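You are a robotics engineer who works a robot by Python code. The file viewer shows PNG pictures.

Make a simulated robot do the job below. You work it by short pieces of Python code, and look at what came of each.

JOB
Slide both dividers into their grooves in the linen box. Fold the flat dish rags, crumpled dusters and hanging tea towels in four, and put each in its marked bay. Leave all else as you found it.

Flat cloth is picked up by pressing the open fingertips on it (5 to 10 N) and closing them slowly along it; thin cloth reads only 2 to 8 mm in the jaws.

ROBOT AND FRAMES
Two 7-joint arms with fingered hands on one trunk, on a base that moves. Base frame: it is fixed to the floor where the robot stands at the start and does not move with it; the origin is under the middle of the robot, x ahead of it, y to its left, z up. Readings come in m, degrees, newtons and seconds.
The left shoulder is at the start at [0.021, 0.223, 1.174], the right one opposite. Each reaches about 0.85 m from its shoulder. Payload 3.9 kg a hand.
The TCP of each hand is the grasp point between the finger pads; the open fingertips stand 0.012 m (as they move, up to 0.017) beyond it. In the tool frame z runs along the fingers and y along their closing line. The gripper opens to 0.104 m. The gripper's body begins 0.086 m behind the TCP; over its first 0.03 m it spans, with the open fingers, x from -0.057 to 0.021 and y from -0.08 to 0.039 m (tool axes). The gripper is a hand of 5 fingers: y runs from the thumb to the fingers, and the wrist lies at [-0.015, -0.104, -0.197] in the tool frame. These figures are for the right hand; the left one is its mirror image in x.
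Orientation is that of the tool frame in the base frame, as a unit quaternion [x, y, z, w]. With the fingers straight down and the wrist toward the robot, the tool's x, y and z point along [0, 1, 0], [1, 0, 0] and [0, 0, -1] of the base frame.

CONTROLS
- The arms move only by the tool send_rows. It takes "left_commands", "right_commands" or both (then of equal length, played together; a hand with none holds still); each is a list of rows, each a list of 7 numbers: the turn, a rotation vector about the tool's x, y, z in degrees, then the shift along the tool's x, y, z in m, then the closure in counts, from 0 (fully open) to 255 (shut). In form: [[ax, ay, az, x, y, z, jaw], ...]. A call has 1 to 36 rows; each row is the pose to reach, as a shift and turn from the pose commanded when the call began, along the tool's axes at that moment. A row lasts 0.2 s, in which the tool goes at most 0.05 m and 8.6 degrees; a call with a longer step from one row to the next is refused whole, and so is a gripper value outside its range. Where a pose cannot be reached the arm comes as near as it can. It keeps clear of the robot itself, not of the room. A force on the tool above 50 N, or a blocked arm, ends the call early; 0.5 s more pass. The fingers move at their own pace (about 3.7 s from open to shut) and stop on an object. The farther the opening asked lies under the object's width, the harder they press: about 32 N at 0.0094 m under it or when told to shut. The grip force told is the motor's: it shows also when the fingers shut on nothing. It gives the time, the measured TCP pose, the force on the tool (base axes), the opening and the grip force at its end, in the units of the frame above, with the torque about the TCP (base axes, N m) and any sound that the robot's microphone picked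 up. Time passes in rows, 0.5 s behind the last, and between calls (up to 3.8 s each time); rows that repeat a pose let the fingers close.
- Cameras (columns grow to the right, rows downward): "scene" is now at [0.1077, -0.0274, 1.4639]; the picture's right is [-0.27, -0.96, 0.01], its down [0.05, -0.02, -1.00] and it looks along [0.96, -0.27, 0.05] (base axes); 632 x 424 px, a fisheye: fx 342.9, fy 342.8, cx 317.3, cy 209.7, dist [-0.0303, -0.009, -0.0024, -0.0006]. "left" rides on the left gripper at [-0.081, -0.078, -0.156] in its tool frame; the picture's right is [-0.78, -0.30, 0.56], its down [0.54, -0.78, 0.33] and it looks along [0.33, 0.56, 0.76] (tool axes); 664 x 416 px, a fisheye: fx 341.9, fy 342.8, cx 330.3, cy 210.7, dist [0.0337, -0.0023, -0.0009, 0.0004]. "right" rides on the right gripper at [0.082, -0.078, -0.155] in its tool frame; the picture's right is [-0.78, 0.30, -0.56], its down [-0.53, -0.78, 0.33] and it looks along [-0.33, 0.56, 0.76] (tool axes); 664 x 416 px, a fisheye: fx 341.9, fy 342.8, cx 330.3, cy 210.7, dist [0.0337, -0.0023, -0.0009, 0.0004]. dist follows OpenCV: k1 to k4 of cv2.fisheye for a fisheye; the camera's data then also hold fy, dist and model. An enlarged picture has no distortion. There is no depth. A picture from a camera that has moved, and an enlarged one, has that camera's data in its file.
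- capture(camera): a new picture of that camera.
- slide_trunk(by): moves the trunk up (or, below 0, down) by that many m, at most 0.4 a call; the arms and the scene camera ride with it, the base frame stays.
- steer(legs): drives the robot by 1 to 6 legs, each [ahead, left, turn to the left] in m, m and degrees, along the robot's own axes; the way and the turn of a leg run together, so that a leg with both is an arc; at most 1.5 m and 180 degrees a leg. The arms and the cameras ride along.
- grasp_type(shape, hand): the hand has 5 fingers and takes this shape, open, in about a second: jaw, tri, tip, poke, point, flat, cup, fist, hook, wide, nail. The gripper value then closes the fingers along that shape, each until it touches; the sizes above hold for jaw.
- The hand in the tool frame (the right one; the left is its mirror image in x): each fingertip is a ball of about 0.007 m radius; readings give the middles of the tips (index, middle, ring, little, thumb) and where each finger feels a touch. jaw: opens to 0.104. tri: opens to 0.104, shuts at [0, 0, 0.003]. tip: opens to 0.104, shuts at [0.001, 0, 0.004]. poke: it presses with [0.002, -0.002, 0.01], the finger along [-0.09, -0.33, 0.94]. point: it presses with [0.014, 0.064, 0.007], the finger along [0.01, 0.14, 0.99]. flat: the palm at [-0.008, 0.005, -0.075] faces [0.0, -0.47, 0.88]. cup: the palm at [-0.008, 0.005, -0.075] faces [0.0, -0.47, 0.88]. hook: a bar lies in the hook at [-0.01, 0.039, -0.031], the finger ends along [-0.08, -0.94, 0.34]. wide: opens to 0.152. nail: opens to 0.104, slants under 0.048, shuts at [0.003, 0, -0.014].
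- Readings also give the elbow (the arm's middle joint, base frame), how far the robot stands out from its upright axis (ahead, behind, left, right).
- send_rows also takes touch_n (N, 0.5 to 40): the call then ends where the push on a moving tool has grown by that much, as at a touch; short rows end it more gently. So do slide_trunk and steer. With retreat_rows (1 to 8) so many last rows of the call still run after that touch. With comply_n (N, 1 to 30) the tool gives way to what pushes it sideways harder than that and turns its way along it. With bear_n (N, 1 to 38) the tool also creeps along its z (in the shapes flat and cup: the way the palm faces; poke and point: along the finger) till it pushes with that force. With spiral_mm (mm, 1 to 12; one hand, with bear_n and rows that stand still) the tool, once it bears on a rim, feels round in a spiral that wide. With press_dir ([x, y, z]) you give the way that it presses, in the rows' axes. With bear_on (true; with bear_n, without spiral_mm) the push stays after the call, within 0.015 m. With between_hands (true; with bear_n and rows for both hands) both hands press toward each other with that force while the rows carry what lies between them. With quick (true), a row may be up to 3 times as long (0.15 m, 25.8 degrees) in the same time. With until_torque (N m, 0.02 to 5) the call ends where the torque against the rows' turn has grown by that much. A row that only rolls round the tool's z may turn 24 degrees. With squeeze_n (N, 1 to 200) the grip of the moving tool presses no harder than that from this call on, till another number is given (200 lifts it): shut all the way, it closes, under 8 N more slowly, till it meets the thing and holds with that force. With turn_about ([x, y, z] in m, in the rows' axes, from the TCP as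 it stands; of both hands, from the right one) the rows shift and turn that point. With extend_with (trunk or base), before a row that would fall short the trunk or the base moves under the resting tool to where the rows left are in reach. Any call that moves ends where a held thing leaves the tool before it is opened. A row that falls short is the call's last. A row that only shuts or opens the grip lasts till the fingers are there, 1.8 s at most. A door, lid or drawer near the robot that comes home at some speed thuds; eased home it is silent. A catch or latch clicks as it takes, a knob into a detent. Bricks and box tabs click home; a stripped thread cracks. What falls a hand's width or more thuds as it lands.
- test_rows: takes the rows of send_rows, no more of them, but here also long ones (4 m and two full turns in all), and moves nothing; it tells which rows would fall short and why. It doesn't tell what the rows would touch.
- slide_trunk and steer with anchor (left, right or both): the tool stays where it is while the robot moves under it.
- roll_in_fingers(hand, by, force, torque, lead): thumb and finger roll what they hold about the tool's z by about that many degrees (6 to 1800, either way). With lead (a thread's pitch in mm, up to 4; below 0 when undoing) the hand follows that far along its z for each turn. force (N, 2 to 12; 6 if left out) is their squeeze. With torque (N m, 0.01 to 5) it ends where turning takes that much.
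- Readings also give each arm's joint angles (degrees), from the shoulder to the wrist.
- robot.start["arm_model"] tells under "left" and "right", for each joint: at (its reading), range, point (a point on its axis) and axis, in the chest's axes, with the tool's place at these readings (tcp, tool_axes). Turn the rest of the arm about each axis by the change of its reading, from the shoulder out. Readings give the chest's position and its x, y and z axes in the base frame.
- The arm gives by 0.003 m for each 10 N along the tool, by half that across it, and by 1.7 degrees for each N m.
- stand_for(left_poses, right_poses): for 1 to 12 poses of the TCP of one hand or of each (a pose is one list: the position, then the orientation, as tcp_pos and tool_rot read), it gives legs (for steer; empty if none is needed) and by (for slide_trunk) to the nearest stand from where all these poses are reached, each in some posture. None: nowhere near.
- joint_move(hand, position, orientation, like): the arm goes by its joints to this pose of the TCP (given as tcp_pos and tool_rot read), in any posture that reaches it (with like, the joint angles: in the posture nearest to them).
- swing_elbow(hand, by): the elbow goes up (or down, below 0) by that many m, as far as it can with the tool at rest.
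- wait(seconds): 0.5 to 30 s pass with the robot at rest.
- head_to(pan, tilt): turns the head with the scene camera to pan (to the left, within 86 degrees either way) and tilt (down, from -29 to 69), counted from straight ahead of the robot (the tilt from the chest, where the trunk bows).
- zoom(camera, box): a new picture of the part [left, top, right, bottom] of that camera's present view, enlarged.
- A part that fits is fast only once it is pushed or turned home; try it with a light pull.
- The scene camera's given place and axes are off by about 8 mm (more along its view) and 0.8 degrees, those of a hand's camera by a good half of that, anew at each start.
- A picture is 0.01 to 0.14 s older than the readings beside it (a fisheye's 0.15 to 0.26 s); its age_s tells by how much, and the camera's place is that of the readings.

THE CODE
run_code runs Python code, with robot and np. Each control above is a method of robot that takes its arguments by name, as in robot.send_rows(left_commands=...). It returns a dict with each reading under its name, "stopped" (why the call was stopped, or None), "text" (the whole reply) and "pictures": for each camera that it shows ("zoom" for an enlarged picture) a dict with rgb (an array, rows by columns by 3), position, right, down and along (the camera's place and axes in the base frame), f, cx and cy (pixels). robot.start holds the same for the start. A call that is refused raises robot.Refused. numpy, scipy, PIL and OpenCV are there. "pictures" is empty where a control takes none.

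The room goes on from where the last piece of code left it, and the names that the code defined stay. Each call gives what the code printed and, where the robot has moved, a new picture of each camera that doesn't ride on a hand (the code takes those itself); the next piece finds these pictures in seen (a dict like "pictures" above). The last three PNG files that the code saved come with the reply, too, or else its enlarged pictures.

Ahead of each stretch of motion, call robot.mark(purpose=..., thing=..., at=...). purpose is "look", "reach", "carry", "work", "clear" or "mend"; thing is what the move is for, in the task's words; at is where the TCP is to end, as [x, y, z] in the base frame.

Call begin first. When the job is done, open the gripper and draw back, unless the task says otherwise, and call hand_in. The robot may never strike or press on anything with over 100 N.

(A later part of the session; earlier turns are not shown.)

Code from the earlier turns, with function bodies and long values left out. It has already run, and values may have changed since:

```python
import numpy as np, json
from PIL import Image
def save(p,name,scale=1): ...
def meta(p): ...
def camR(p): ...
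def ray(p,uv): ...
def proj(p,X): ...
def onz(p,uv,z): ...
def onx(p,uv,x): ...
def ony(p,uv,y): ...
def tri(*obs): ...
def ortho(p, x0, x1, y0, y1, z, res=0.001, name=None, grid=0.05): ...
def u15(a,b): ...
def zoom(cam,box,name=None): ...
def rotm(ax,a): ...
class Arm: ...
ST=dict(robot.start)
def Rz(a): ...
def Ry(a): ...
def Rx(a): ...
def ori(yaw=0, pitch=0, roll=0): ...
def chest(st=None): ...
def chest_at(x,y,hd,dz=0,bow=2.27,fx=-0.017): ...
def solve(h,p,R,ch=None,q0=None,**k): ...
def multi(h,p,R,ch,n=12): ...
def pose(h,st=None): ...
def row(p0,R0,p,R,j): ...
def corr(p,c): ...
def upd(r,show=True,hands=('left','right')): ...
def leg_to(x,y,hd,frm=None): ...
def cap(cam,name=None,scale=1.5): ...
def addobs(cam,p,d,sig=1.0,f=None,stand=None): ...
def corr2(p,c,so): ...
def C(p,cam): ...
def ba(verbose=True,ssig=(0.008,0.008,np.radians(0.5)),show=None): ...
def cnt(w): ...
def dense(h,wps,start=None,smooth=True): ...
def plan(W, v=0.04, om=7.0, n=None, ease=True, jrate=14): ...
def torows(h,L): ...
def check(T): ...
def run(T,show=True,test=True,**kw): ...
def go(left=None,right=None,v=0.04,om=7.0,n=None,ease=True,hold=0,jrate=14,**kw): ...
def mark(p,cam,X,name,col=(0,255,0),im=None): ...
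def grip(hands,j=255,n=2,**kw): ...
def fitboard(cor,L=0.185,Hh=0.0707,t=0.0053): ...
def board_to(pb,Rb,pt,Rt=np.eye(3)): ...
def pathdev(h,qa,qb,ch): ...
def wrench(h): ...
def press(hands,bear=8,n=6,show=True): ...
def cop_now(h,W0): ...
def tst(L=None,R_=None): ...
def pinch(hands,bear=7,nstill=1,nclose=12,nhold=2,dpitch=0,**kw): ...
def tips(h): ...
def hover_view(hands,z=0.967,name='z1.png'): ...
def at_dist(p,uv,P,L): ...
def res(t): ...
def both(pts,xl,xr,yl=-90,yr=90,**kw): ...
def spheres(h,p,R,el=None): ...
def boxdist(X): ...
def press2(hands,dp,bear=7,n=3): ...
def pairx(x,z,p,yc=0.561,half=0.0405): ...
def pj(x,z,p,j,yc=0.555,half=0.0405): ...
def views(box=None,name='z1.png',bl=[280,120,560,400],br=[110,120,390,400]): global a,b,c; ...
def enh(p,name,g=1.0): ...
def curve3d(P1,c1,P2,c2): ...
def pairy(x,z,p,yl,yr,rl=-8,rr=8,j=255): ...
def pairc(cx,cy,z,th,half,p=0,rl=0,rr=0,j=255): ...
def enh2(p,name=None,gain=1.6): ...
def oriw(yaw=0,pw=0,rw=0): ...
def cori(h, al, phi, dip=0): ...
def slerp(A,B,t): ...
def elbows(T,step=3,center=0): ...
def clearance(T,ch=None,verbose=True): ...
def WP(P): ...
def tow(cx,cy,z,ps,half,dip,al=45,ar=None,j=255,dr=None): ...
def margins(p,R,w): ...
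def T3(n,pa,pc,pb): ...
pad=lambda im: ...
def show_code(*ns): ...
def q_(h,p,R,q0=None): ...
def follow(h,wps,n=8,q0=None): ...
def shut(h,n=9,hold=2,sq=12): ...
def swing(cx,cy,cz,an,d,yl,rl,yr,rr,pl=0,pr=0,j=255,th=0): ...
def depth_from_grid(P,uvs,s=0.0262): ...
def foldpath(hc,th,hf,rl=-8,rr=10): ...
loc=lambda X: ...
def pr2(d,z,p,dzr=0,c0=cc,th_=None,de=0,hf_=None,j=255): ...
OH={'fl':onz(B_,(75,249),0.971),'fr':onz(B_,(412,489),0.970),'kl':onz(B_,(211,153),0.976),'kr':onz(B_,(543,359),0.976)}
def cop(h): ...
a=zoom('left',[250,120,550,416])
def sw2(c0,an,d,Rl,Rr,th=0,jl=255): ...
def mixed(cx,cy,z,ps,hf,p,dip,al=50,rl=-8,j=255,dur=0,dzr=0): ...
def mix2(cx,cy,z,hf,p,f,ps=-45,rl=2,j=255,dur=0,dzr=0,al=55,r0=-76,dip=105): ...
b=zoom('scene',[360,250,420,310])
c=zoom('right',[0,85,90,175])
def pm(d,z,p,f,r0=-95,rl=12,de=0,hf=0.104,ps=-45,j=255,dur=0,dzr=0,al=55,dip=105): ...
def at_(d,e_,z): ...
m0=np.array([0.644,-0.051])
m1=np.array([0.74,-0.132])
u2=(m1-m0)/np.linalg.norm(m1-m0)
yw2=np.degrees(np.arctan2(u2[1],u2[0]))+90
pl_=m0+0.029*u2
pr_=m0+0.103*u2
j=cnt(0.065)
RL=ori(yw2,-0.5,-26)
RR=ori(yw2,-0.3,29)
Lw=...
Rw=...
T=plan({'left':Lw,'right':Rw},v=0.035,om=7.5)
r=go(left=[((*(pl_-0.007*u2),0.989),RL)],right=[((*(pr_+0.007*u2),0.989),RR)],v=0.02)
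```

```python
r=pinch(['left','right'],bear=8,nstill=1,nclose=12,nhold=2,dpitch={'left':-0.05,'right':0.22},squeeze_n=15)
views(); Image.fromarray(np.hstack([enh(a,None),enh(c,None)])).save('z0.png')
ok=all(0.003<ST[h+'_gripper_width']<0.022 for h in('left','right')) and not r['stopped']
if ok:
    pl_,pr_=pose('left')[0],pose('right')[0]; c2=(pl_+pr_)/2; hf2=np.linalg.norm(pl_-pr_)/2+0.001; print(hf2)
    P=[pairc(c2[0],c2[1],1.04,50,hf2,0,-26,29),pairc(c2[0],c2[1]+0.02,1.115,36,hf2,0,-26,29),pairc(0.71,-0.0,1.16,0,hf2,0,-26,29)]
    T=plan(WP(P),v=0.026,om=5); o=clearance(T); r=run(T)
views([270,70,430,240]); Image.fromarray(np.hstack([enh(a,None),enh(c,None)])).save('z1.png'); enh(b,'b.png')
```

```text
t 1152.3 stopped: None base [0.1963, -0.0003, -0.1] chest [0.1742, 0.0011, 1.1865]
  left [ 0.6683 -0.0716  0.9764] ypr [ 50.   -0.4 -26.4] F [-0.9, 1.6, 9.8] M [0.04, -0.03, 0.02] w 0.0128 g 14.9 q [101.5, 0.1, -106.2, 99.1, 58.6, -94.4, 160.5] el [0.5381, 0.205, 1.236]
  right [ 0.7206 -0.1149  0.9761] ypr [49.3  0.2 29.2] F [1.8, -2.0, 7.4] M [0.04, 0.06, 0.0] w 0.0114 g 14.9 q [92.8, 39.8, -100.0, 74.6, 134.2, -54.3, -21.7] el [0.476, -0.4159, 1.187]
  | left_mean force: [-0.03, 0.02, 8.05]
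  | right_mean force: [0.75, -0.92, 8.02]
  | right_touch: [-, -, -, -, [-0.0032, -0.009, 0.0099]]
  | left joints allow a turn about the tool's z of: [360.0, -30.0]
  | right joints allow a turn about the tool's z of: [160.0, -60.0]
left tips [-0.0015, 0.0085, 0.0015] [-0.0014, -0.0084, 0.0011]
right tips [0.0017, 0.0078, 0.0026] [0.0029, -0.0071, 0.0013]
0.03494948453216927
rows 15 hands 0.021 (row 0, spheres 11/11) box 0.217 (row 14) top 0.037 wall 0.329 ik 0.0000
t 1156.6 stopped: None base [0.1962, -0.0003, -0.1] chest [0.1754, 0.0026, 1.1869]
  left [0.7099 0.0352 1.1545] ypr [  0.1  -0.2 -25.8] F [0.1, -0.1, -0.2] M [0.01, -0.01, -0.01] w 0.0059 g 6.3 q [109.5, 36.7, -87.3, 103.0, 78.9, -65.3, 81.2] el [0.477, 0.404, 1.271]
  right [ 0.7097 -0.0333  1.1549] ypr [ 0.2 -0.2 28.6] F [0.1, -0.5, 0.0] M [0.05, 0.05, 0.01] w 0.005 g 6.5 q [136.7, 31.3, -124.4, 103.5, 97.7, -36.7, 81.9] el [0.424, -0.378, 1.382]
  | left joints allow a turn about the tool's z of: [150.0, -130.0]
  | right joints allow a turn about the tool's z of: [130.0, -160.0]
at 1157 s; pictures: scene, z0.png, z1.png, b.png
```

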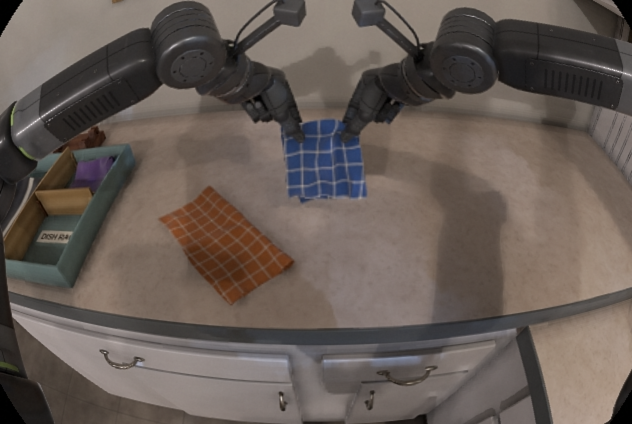

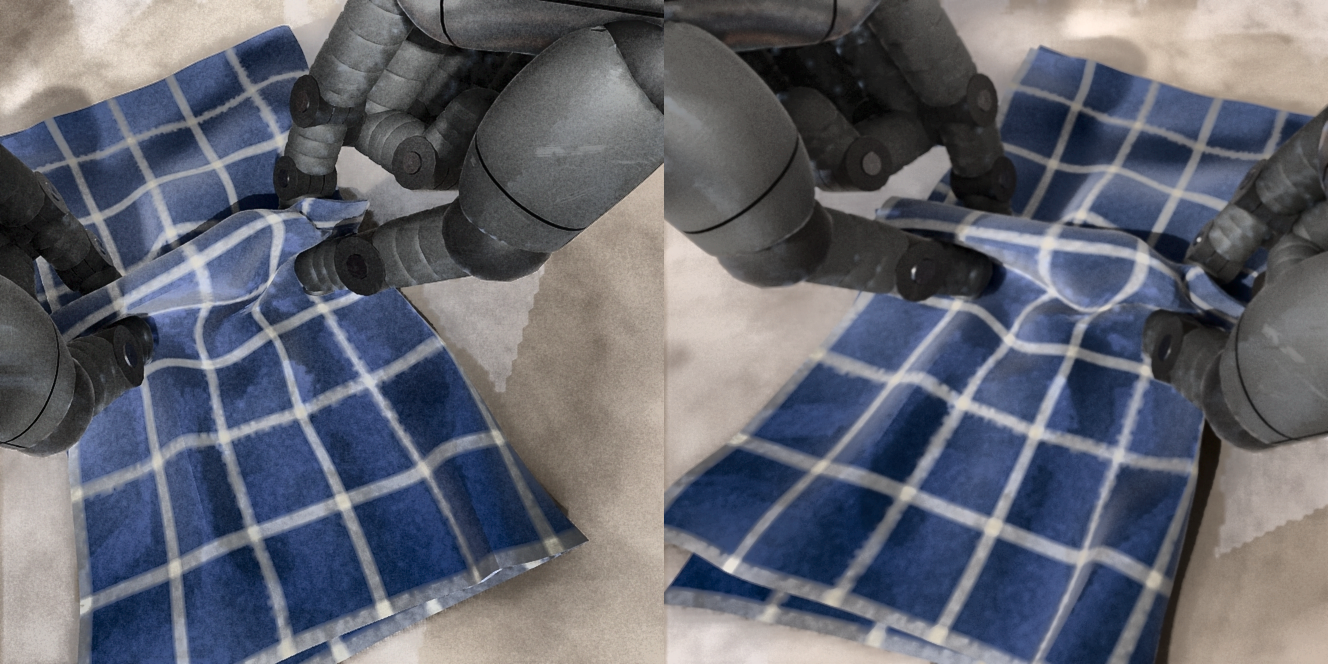

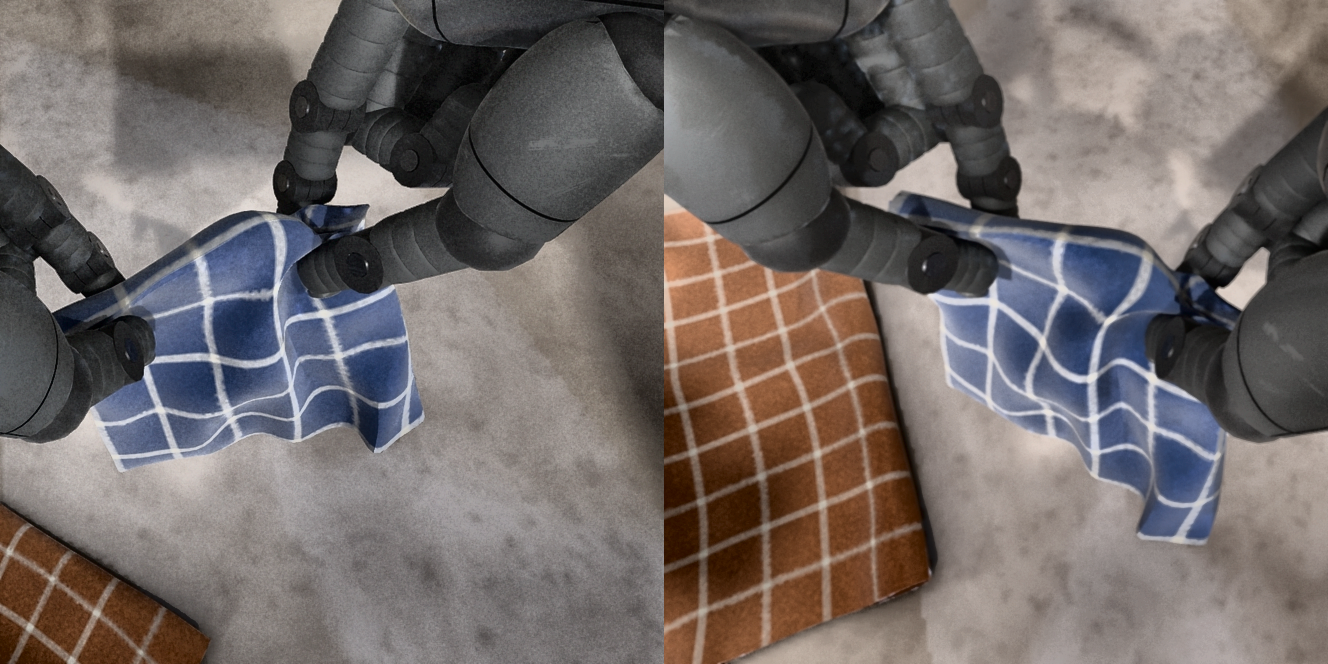

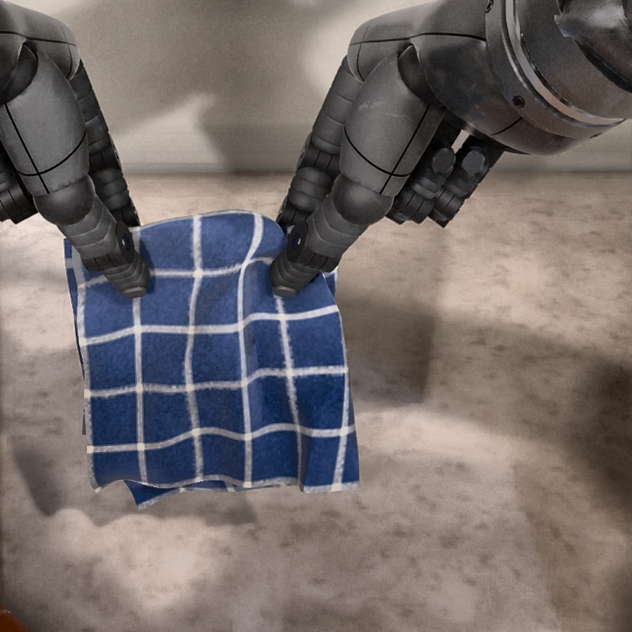

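```python
views([275,160,375,220],bl=[300,260,470,350],br=[210,250,370,380])
Image.fromarray(np.hstack([enh(a,None),enh(c,None)])).save('z1.png'); enh(b,'b.png')
```

```text
at 1157 s; pictures: z1.png, b.png
```

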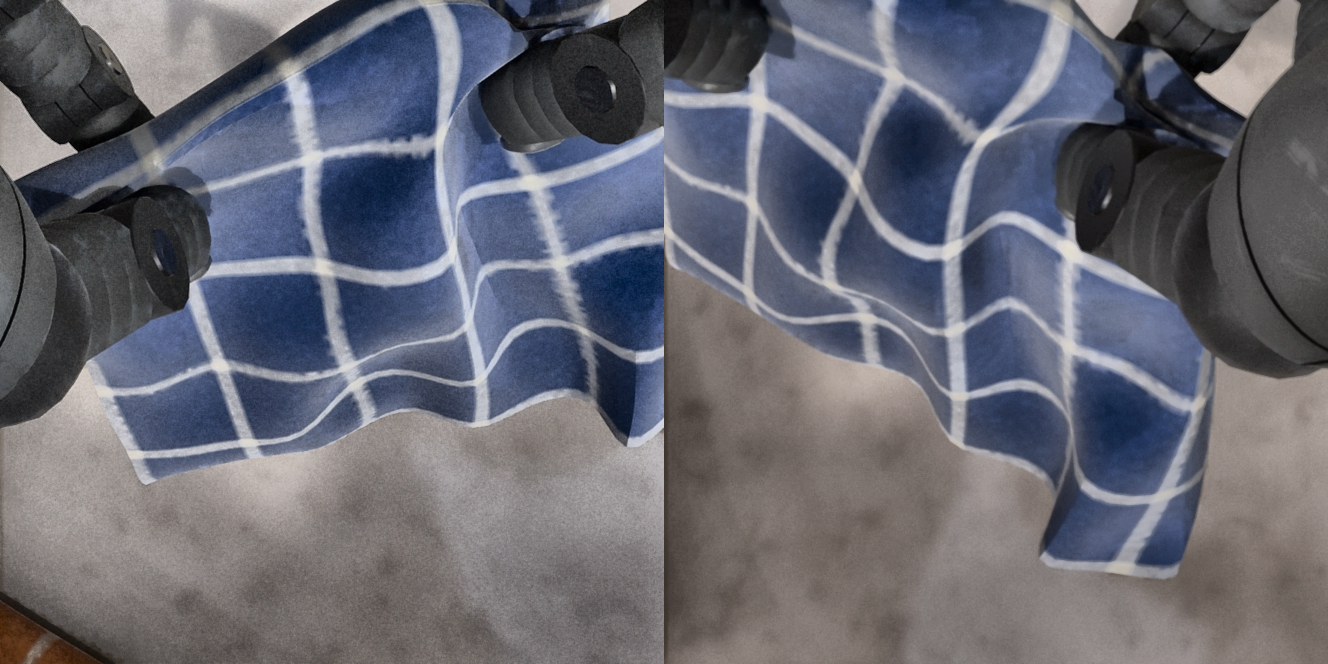

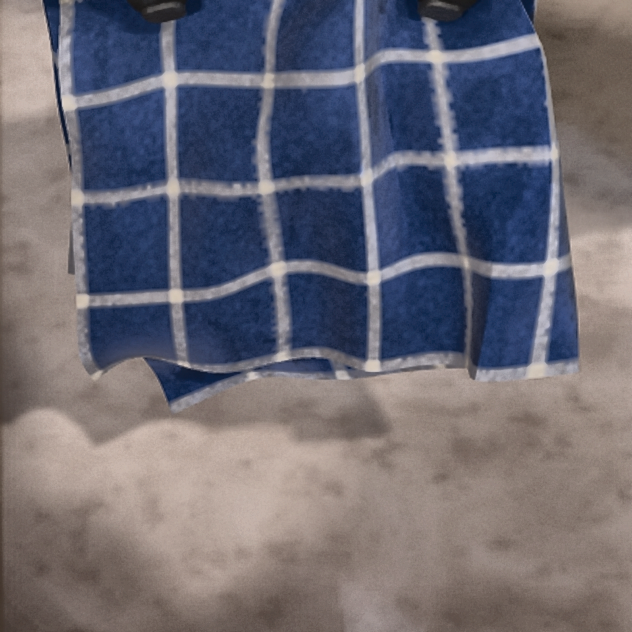

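```python
path=[(0.785,1.158,0),(0.736,1.113,4),(0.684,1.081,10),(0.640,1.06,14),(0.616,1.044,15)]
for by in (0.50,0.55):
  ch=chest_at(0.203,by,0)
  for yc in (0.553,0.56):
    P=[pairc(x,yc,z,0,hf2,p,-26,29) for x,z,p in path]+[pairc(0.611,yc,1.046,0,hf2,15,-26,29),pairc(0.612,yc,1.10,0,hf2,8,-26,29)]
    print(by,yc); o=clearance({'left':[p[0] for p in P],'right':[p[1] for p in P]},ch); print(o[:,3].round(3))
```

```text
0.5 0.553
rows 7 hands 0.022 (row 4, spheres 11/11) box 0.025 (row 4) top 0.090 wall 0.297 ik 0.0000
[0.113 0.065 0.041 0.041 0.025 0.027 0.075]
0.5 0.56
rows 7 hands 0.022 (row 4, spheres 11/11) box 0.025 (row 4) top 0.090 wall 0.297 ik 0.0000
[0.113 0.065 0.041 0.041 0.025 0.027 0.07 ]
0.55 0.553
rows 7 hands 0.022 (row 4, spheres 11/11) box 0.025 (row 4) top 0.090 wall 0.297 ik 0.0000
[0.113 0.065 0.041 0.041 0.025 0.027 0.075]
0.55 0.56
rows 7 hands 0.022 (row 4, spheres 11/11) box 0.025 (row 4) top 0.090 wall 0.297 ik 0.0000
[0.113 0.065 0.041 0.041 0.025 0.027 0.07 ]
at 1157 s; pictures: none, as the robot has not moved
```

```python
robot.mark(purpose='carry',thing='blue dish rag to the DISH RAGS bay',at=[0.608,0.524,1.04])
P=pairc(0.778,0.03,1.18,0,hf2,0,-26,29); r=go(left=[P[0]],right=[P[1]],v=0.025)
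r=upd(robot.steer(legs=[leg_to(0.203,0.528,0)])); assert not r['stopped']
yc=0.559
path=[(0.775,1.15,0),(0.736,1.113,4),(0.684,1.081,10),(0.638,1.058,14),(0.608,1.04,15)]
P=[pairc(x,yc,z,0,hf2,p,-26,29) for x,z,p in path]
T=plan(WP(P),v=0.022); o=clearance(T); assert o[:,3].min()>0.01; r=run(T)
views([240,150,380,290]); Image.fromarray(np.hstack([enh(a,None),enh(c,None)])).save('z1.png'); enh(b,'b.png')
```

```text
t 1158.3 stopped: None base [0.1963, -0.0003, -0.1] chest [0.1761, 0.0028, 1.1866]
  left [0.7777 0.0644 1.1799] ypr [  0.    0.1 -26.4] F [0.0, -0.2, 0.1] M [0.03, 0.0, 0.0] w 0.0059 g 6.8 q [109.7, 34.0, -86.9, 85.9, 85.8, -63.3, 65.3] el [0.484, 0.391, 1.274]
  right [ 0.7779 -0.0048  1.1803] ypr [ 0.3  0.1 29. ] F [0.1, -0.6, 0.1] M [0.05, 0.06, 0.02] w 0.005 g 6.6 q [129.0, 23.2, -117.9, 83.4, 106.8, -41.2, 68.3] el [0.463, -0.334, 1.365]
  | left joints allow a turn about the tool's z of: [110.0, -100.0]
  | right joints allow a turn about the tool's z of: [90.0, -110.0]
t 1162.2 stopped: None base [0.2028, 0.5236, 0.1] chest [0.1816, 0.5252, 1.1866]
  left [0.783  0.5936 1.1796] ypr [  0.6  -0.1 -26.4] F [0.3, -0.1, -0.1] M [0.01, 0.03, -0.03] w 0.0059 g 6.7 q [109.6, 34.1, -86.9, 85.9, 85.8, -63.3, 65.3] el [0.485, 0.916, 1.274]
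  right [0.7833 0.5243 1.1798] ypr [ 0.7  0.  29. ] F [0.1, -0.6, 0.3] M [0.04, 0.07, 0.02] w 0.005 g 6.7 q [129.1, 23.1, -118.0, 83.6, 106.6, -41.0, 68.6] el [0.472, 0.191, 1.365]
rows 13 hands 0.022 (row 5, spheres 11/11) box 0.021 (row 12) top 0.086 wall 0.300 ik 0.0000
t 1165.7 stopped: None base [0.2028, 0.5236, 0.1] chest [0.1803, 0.5248, 1.1858]
  left [0.6073 0.5932 1.0405] ypr [  0.2  15.1 -26.2] F [0.2, -0.1, -0.2] M [-0.01, -0.01, 0.0] w 0.0059 g 6.7 q [94.4, 51.9, -94.5, 141.0, 33.2, -67.0, 108.3] el [0.434, 0.994, 1.194]
  right [0.6079 0.5238 1.0401] ypr [ 0.1 15.  29.1] F [-0.1, -0.5, 0.2] M [0.03, 0.07, -0.01] w 0.0048 g 6.5 q [117.7, 32.8, -119.2, 137.3, 28.2, -61.9, 137.4] el [0.482, 0.14, 1.301]
  | left joints allow a turn about the tool's z of: [70.0, -80.0]
  | right joints allow a turn about the tool's z of: [80.0, -360.0]
at 1166 s; pictures: scene, z1.png, b.png
```

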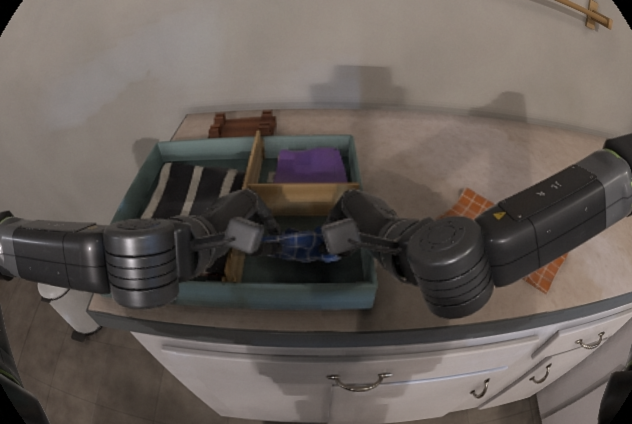

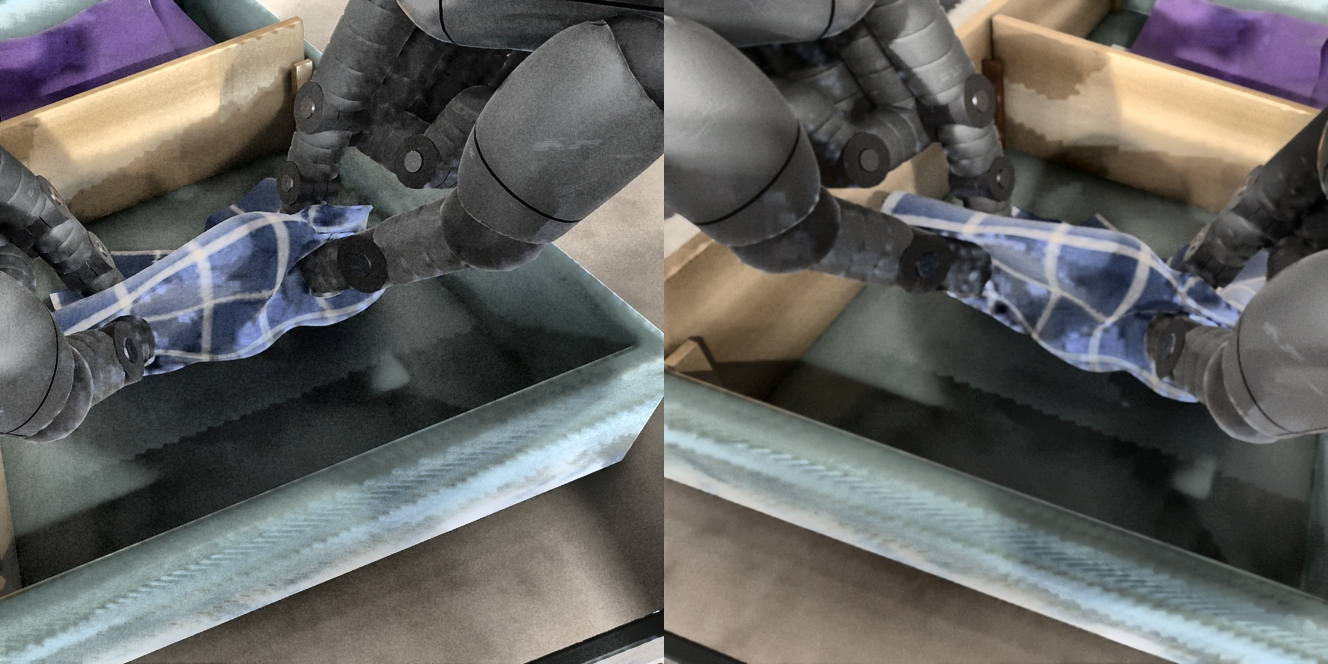

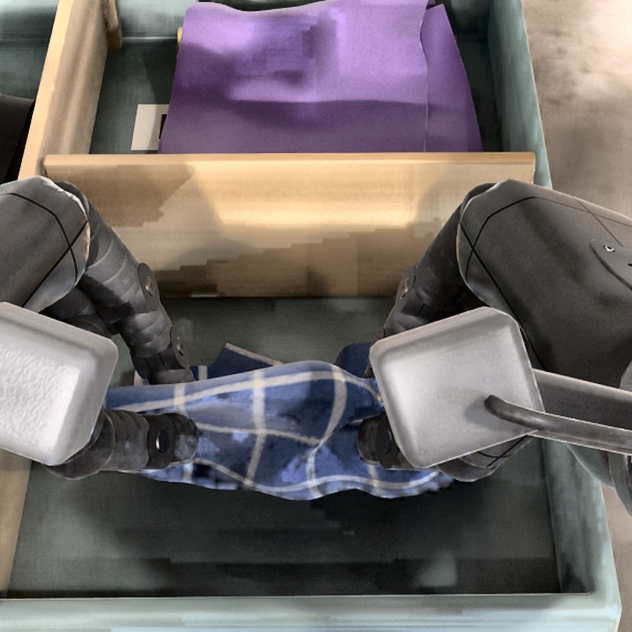

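```python
A_,C_,B_=C(a,'left'),C(c,'right'),C(b,'scene')
T3('inner corner',(155,250),(1098-664,214),(228,343))
for uv in ((228,343),(355,343),(135,372)): print('scene',onz(B_,uv,0.977).round(3))
for uv in ((270,178),(212,212),(50,293)): print('left',onz(A_,uv,0.977).round(3))
T3('front belly',(262,348),(1090-664,368),(312,497))
print(onz(B_,(300,297),0.9725),onz(B_,(300,594),1.026))
```

```text
inner corner [0.6469 0.5728 1.027 ] [0.0043, 0.0027, 0.0063]
scene [0.7   0.584 0.977]
scene [0.7   0.534 0.977]
scene [0.684 0.619 0.977]
left [0.709 0.497 0.977]
left [0.7   0.532 0.977]
left [0.686 0.619 0.977]
front belly [0.5965 0.5495 1.012 ] [0.0015, 0.0022, 0.0023]
[0.7303 0.557  0.9725] [0.5505 0.5493 1.026 ]
at 1166 s; pictures: none, as the robot has not moved
```

```python
path=[(0.597,1.037,20,255),(0.596,1.039,20,cnt(0.012)),(0.592,1.046,19,cnt(0.026)),(0.594,1.075,12,cnt(0.032)),(0.61,1.115,4,cnt(0.034))]
P=[pairc(x,yc,z,0,hf2+(0.004 if z>1.07 else 0),p,-26,29,jj) for x,z,p,jj in path]
T=plan(WP(P),v=0.016,om=4); o=clearance(T); assert o[:,3].min()>0.008
robot.mark(purpose='clear',thing='blue dish rag',at=[0.61,0.52,1.115])
r=run(T)
views([240,150,380,290],bl=[280,130,580,400],br=[90,130,390,400]); Image.fromarray(np.hstack([enh(a,None),enh(c,None)])).save('z1.png'); enh(b,'b.png')
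```

```text
rows 13 hands 0.022 (row 1, spheres 11/11) box 0.012 (row 2) top 0.078 wall 0.474 ik 0.0198
Traceback (most recent call last):
  File "code404", line 5, in <module>
    r=run(T)
  File "code17", line 52, in run
    if not t.startswith('every row'): raise RuntimeError(t)
                                      ^^^^^^^^^^^^^^^^^^^^^
RuntimeError: left hand would fall short: row 3, 4, 5, 6, 7, 8 (row 3: joint 4 at its end (1 is at the shoulder); short by 0.004 m and 1.0 degrees; another posture of the arm reaches the last pose; with extend_with the robot looks for a place from which the rows are in reach)
left fingertips at the last pose, as now bent (base frame): [[0.62, 0.595, 1.113], [0.606, 0.63, 1.164], [0.604, 0.649, 1.163], [0.603, 0.661, 1.161], [0.604, 0.595, 1.113]]
right fingertips at the last pose, as now bent (base frame): [[0.618, 0.521, 1.112], [0.604, 0.483, 1.161], [0.602, 0.465, 1.158], [0.602, 0.452, 1.158], [0.602, 0.52, 1.112]]
at 1166 s; pictures: scene
```

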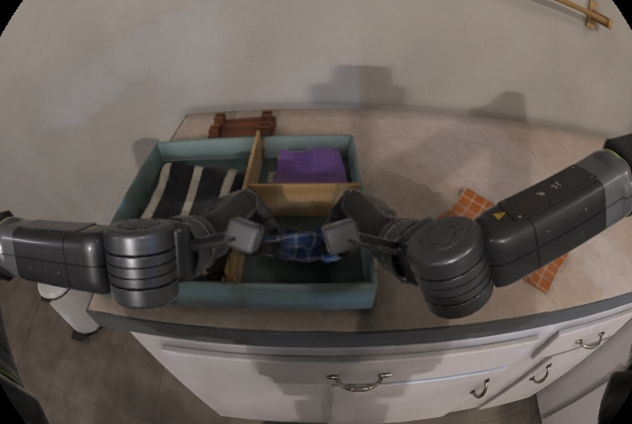

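```python
for x0,p0 in ((0.598,15),(0.600,15),(0.598,13.5)):
    path=[(x0,1.034,p0,255),(x0,1.035,p0,cnt(0.012)),(x0-0.002,1.043,p0-2,cnt(0.026)),(x0,1.075,7,cnt(0.032)),(0.615,1.115,2,cnt(0.034))]
    P=[pairc(x,yc,z,0,hf2+(0.004 if z>1.07 else 0),p,-26,29,jj) for x,z,p,jj in path]
    T=plan(WP(P),v=0.016,om=4); o=clearance(T)
    t=robot.test_rows(**{h+'_commands':torows(h,T[h]) for h in T})['text']; print(x0,p0,t[:120])
    if t.startswith('every') and o[:,3].min()>0.008: break
```

```text
rows 12 hands 0.022 (row 1, spheres 11/11) box 0.013 (row 1) top 0.080 wall 0.468 ik 0.0000
0.598 15 every row is in reach
left fingertips at the last pose, as now bent (base frame): [[0.625, 0.595, 1.113], [0.612, 0.63,
at 1166 s; pictures: scene
```

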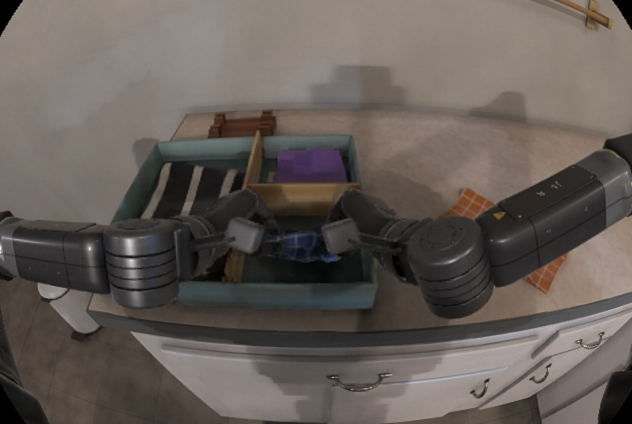

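```python
T=plan(WP(P[:3]),v=0.012,om=4)
r=run(T)
views([240,150,380,290],bl=[280,130,580,400],br=[90,130,390,400]); Image.fromarray(np.hstack([enh(a,None),enh(c,None)])).save('z1.png'); enh(b,'b.png')
```

```text
t 1168.6 stopped: None base [0.2028, 0.5236, 0.1] chest [0.18, 0.5248, 1.1871]
  left [0.5962 0.5943 1.0421] ypr [ -0.   13.  -25.8] F [0.0, 0.0, 0.0] M [-0.01, -0.02, -0.03] w 0.0234 g 0.1 q [96.0, 52.1, -94.6, 142.1, 36.8, -67.6, 108.4] el [0.433, 0.995, 1.201]
  right [0.5967 0.5224 1.0419] ypr [ 0.  13.3 29. ] F [-0.2, -0.4, 0.3] M [0.03, 0.06, -0.01] w 0.0228 g 0.0 q [118.2, 33.3, -118.3, 138.7, 30.9, -62.1, 137.0] el [0.479, 0.138, 1.304]
  | left joints allow a turn about the tool's z of: [360.0, -80.0]
  | right joints allow a turn about the tool's z of: [70.0, -360.0]
at 1169 s; pictures: scene, z1.png, b.png
```

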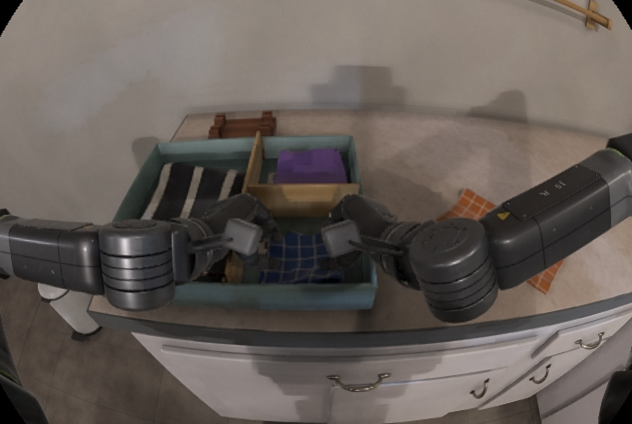

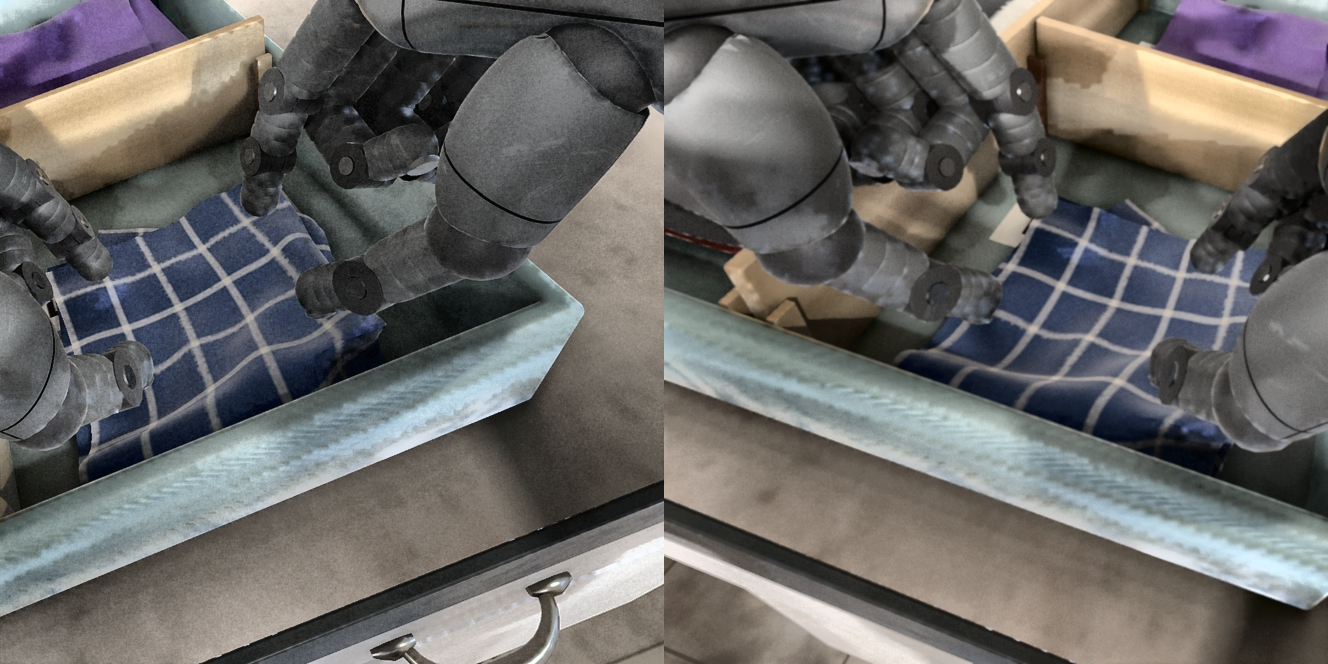

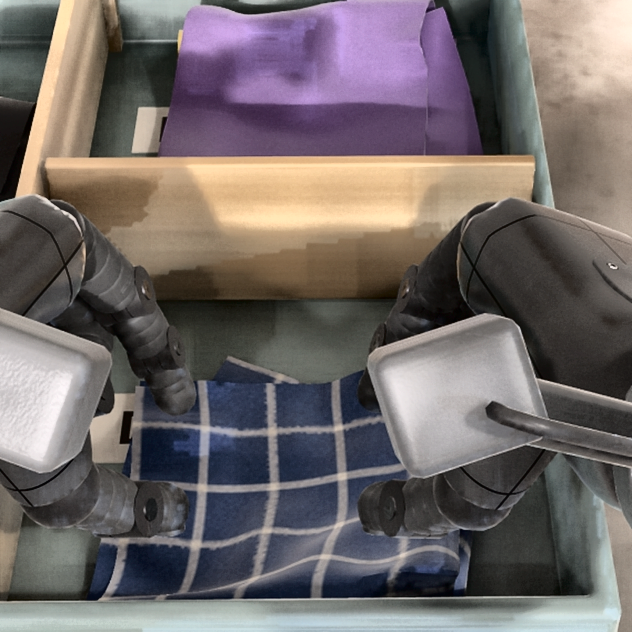

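```python
P=[pairc(0.60,yc,1.075,0,hf2+0.006,7,-26,29,cnt(0.034)),pairc(0.635,yc,1.115,0,hf2+0.03,0,-26,29,cnt(0.045))]
T=plan(WP(P),v=0.028,om=5); o=clearance(T); assert o[:,3].min()>0.008
r=run(T)
views([240,180,380,320],bl=[280,130,580,400],br=[90,130,390,400]); Image.fromarray(np.hstack([enh(a,None),enh(c,None)])).save('z1.png'); enh(b,'b.png')
o1=ortho(C(a,'left'),0.53,0.75,0.45,0.67,0.98,res=0.0004,name='o.png');o2=ortho(C(c,'right'),0.53,0.75,0.45,0.67,0.98,res=0.0004,name='o2.png')
Image.fromarray(np.hstack([np.array(Image.open('o.png')),np.array(Image.open('o2.png'))])).save('o.png')
```

```text
rows 6 hands 0.025 (row 0, spheres 11/11) box 0.023 (row 0) top 0.099 wall 0.447 ik 0.0000
t 1170.2 stopped: None base [0.2028, 0.5236, 0.1] chest [0.1801, 0.5247, 1.1876]
  left [0.6355 0.6238 1.1154] ypr [  0.  -0. -26.] F [0.3, -0.3, 0.2] M [0.03, 0.04, -0.02] w 0.0419 g 0.1 q [108.0, 53.9, -88.2, 124.7, 75.6, -64.2, 85.9] el [0.417, 1.002, 1.246]
  right [0.6345 0.4941 1.1152] ypr [ 0.  -0.  28.8] F [0.0, -0.4, 0.2] M [0.04, 0.05, 0.0] w 0.0416 g 0.0 q [133.9, 38.8, -119.1, 123.6, 75.5, -43.6, 105.9] el [0.425, 0.111, 1.359]
  | left joints allow a turn about the tool's z of: [230.0, -140.0]
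  | right joints allow a turn about the tool's z of: [140.0, -30.0]
at 1170 s; pictures: scene, b.png, o2.png, o.png
```

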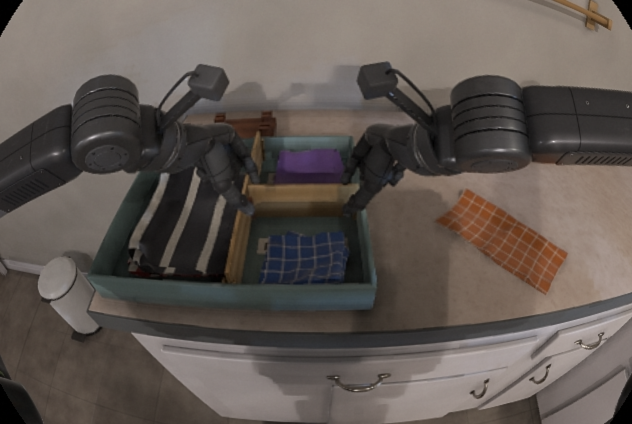

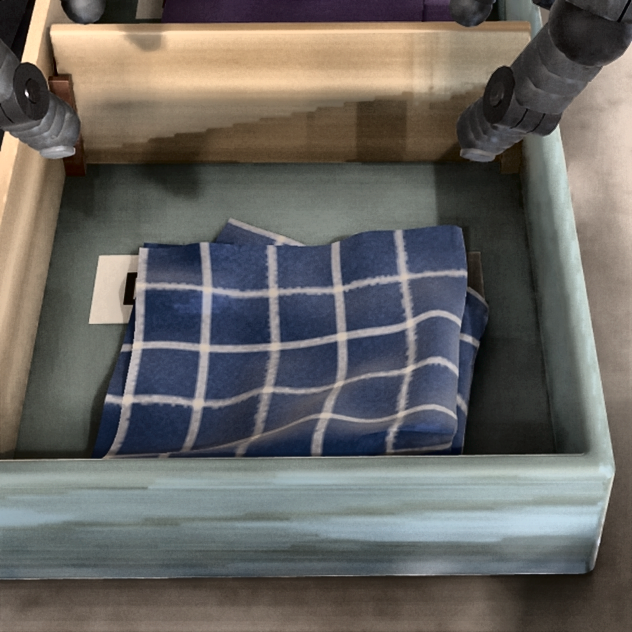

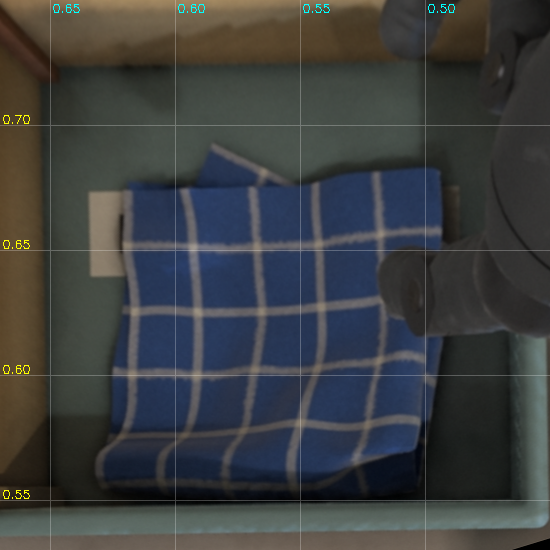

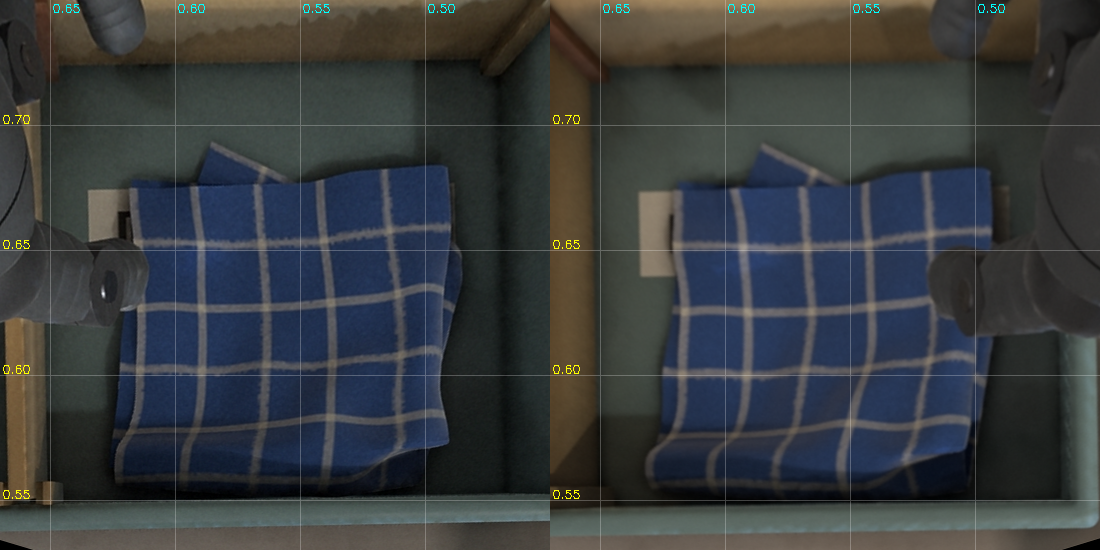

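```python
m0=(OH['fl'][:2]+OH['fr'][:2])/2; m1=(OH['kl'][:2]+OH['kr'][:2])/2; u2=(m1-m0)/np.linalg.norm(m1-m0); yw2=np.degrees(np.arctan2(u2[1],u2[0]))+90; print(m0,m1,yw2,np.linalg.norm(m1-m0))
pl_=m0+0.029*u2; pr_=m0+0.105*u2
robot.mark(purpose='mend',thing='orange dish rag, middle line of the half',at=[pr_[0],pr_[1],0.978])
r=upd(robot.steer(legs=[leg_to(0.19,0.235,0)])); assert not r['stopped']
j=cnt(0.065); RL=ori(yw2,-0.5,-26); RR=ori(yw2,-0.3,29)
Lw=[((*(pl_-0.05*u2),1.065),ori(26,0,-26),cnt(0.056)),((*(pl_-0.022*u2),1.018),RL,j)]
Rw=[((*(pr_+0.02*u2-[0.02,0]),1.065),ori(26,0,29),cnt(0.056)),((*(pr_+0.022*u2),1.018),RR,j)]
T=plan({'left':Lw,'right':Rw},v=0.03,om=6); o=clearance(T); elbows(T,7); assert o[:,0].min()>0.02
r=run(T)
views([270,150,480,330],bl=[260,60,660,416],br=[10,60,410,416])
o1=ortho(C(a,'left'),0.52,0.84,0.02,0.34,0.971,res=0.0005,name='o.png');o2=ortho(C(c,'right'),0.52,0.84,0.02,0.34,0.971,res=0.0005,name='o2.png')
Image.fromarray(np.hstack([np.array(Image.open('o.png')),np.array(Image.open('o2.png'))])).save('o.png'); Image.fromarray(np.hstack([enh(a,None),enh(c,None)])).save('z1.png')
```

```text
[0.6316 0.2291] [0.7179 0.1347] 42.432950227052764 0.12785613669895465
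t 1172.7 stopped: None base [0.1914, 0.2398, 0.3] chest [0.1676, 0.2417, 1.1876]
  left [0.6231 0.3389 1.1155] ypr [ -0.2   0.  -26. ] F [0.3, 0.0, 0.1] M [0.01, 0.04, -0.03] w 0.0419 g 0.0 q [108.0, 53.9, -88.2, 124.8, 75.5, -64.2, 86.0] el [0.406, 0.719, 1.246]
  right [0.6223 0.2087 1.115 ] ypr [-0.2 -0.1 29. ] F [0.2, -0.6, 0.3] M [0.04, 0.08, 0.01] w 0.0417 g 0.1 q [133.9, 38.9, -119.2, 123.7, 75.3, -43.6, 105.9] el [0.411, -0.172, 1.358]
rows 9 hands 0.072 (row 8, spheres 11/11) box 0.122 (row 0) top 0.068 wall 0.337 ik 0.0000
left
   0 [0.622 0.326 1.112] [108.  51. -89. 126.  72. -66.  92.] [0.418 0.708 1.25 ] 0.0
   7 [0.632 0.225 1.026] [102.  15. -98. 117.  56. -97. 150.] [0.523 0.534 1.243] 0.0
   8 [0.636 0.224 1.018] [101.  14. -98. 115.  56. -98. 152.] [0.525 0.526 1.237] 0.0
right
   0 [0.632 0.198 1.111] [ 133.   41. -120.  122.   78.  -41.   98.] [ 0.409 -0.182  1.349] 0.0
   7 [0.715 0.135 1.026] [ 101.   43. -103.   83.  130.  -48.   -5.] [ 0.459 -0.188  1.223] 0.0
   8 [0.717 0.135 1.018] [  99.   42. -102.   80.  131.  -50.   -9.] [ 0.464 -0.183  1.215] 0.0
t 1175.8 stopped: None base [0.1914, 0.2399, 0.3] chest [0.1686, 0.2412, 1.1886]
  left [0.6373 0.2246 1.0178] ypr [ 42.3  -0.4 -25.9] F [-0.1, -0.2, -0.1] M [0.01, -0.03, 0.02] w 0.0677 g 0.2 q [101.4, 14.2, -98.7, 115.6, 55.5, -97.7, 152.0] el [0.524, 0.527, 1.239]
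  right [0.7175 0.1362 1.0185] ypr [42.3 -0.2 29.2] F [0.5, -0.5, 0.3] M [0.01, 0.07, 0.04] w 0.068 g 0.0 q [98.3, 41.8, -101.1, 80.7, 129.9, -50.4, -8.2] el [0.463, -0.184, 1.214]
  | left joints allow a turn about the tool's z of: [360.0, -30.0]
  | right joints allow a turn about the tool's z of: [150.0, -70.0]
at 1176 s; pictures: scene, o2.png, o.png, z1.png
```

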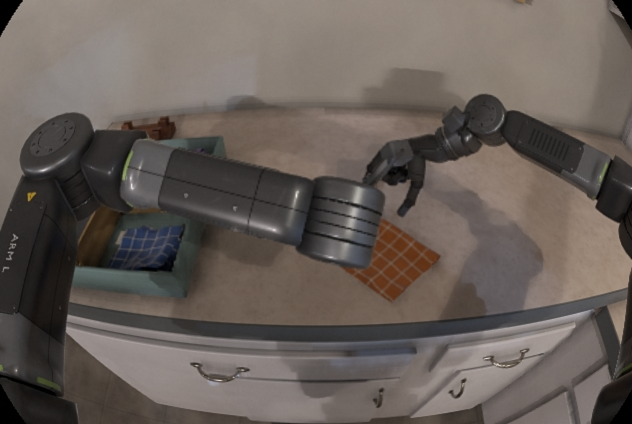

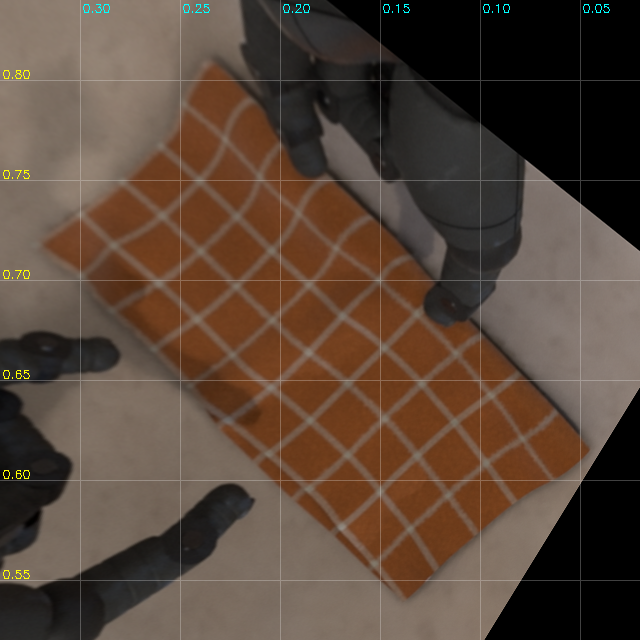

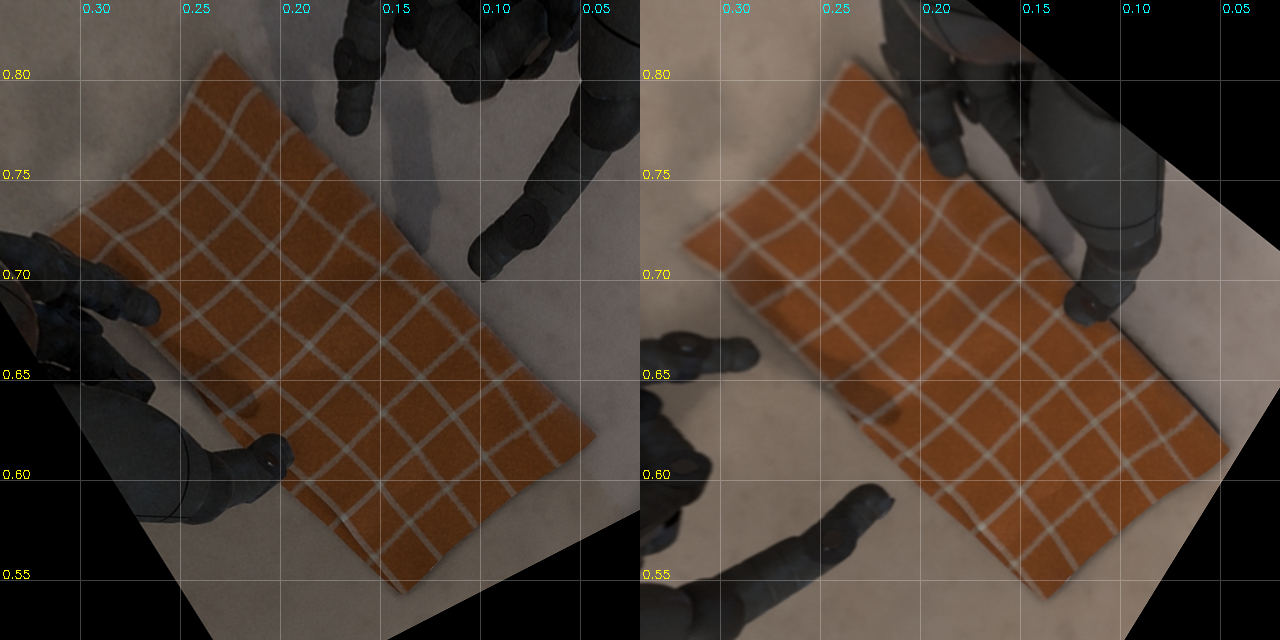

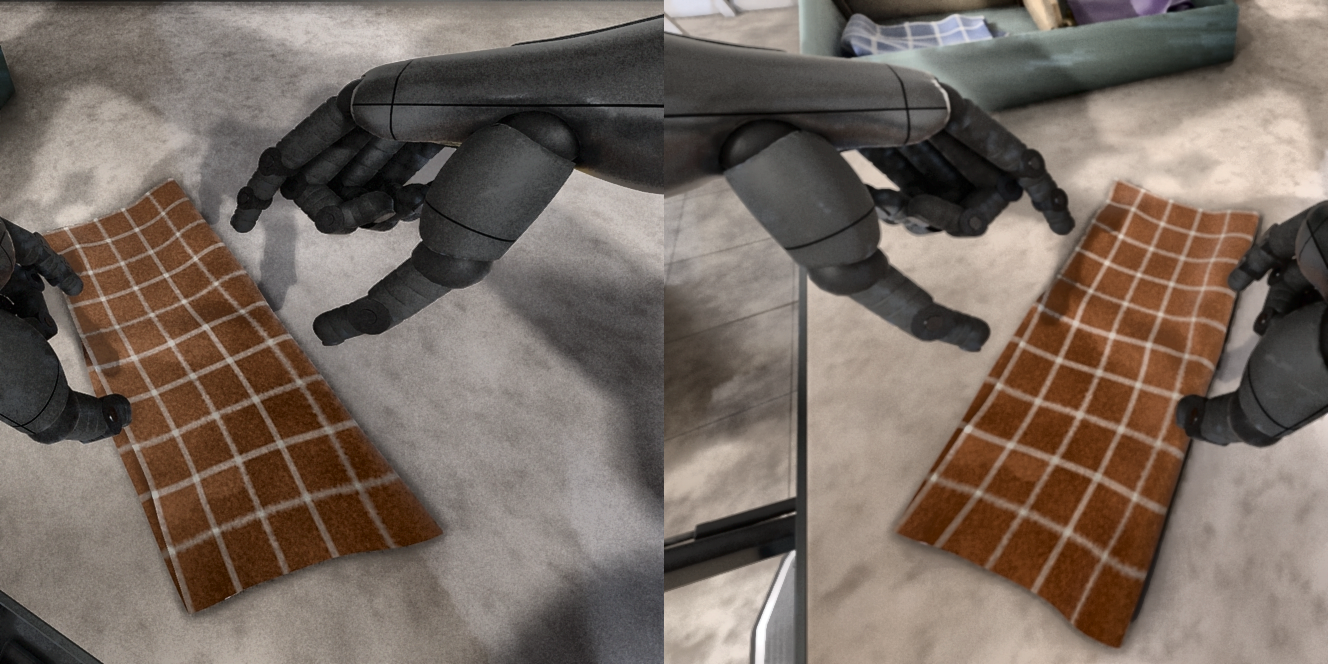

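```python
pl_=np.array([0.650,0.2075]); pr_=np.array([0.7015,0.151])
r=go(left=[((*(pl_-0.007*u2),0.987),RL)],right=[((*(pr_+0.008*u2),0.987),RR)],v=0.02)
W0={h:wrench(h) for h in('left','right')}
robot.mark(purpose='mend',thing='orange dish rag, second fold anew',at=[pr_[0],pr_[1],0.978])
press2(['left','right'],{'left':0,'right':0},bear=8,n=7)
views(); Image.fromarray(np.hstack([enh(a,None),enh(c,None)])).save('z1.png')
print(tips('left')[[0,4]],tips('right')[[0,4]])
```

```text
t 1177.1 stopped: None base [0.1914, 0.2399, 0.3] chest [0.1686, 0.241, 1.1886]
  left [0.6453 0.2124 0.9874] ypr [ 42.3  -0.4 -25.9] F [0.1, 0.0, 0.1] M [0.0, 0.0, -0.01] w 0.0677 g 0.1 q [97.9, 11.8, -101.1, 112.2, 51.6, -96.1, 152.7] el [0.529, 0.514, 1.219]
  right [0.7074 0.1443 0.9873] ypr [42.2 -0.5 28.9] F [0.5, -0.3, 0.2] M [0.0, 0.06, 0.03] w 0.0671 g 9.8 q [95.5, 42.0, -101.9, 83.5, 127.2, -46.4, -7.2] el [0.463, -0.185, 1.201]
  | left joints allow a turn about the tool's z of: [360.0, -40.0]
  | right joints allow a turn about the tool's z of: [160.0, -80.0]
t 1179.2 stopped: None base [0.1914, 0.2398, 0.3] chest [0.1672, 0.2409, 1.1886]
  left [0.6497 0.2076 0.9778] ypr [ 42.2  -0.2 -26.1] F [0.1, -0.1, 7.2] M [0.03, -0.03, 0.01] w 0.0451 g 1.9 q [96.6, 10.9, -101.9, 110.4, 50.0, -95.3, 152.7] el [0.531, 0.509, 1.212]
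  right [0.7034 0.1493 0.9779] ypr [42.3 -0.2 28.9] F [1.4, -2.2, 7.8] M [0.0, 0.14, 0.07] w 0.0357 g 0.6 q [94.4, 41.8, -102.0, 84.2, 126.3, -44.9, -6.7] el [0.464, -0.184, 1.196]
  | left_mean force: [-0.07, 0.06, 3.73]
  | right_mean force: [1.1, -1.27, 3.86]
  | right_touch: [-, -, -, -, [-0.0047, -0.0244, 0.0114]]
  | left joints allow a turn about the tool's z of: [360.0, -40.0]
  | right joints allow a turn about the tool's z of: [160.0, -80.0]
left F [ 0.  -0.1  7.1] cop [0.0002 0.006 ]
right F [ 0.9 -1.9  7.6] cop [ 0.0062 -0.0078]
[[0.6732 0.2256 0.9748]
 [0.6307 0.1874 0.9773]] [[0.7197 0.1675 0.9761]
 [0.6851 0.1364 0.976 ]]
at 1179 s; pictures: scene, z1.png
```

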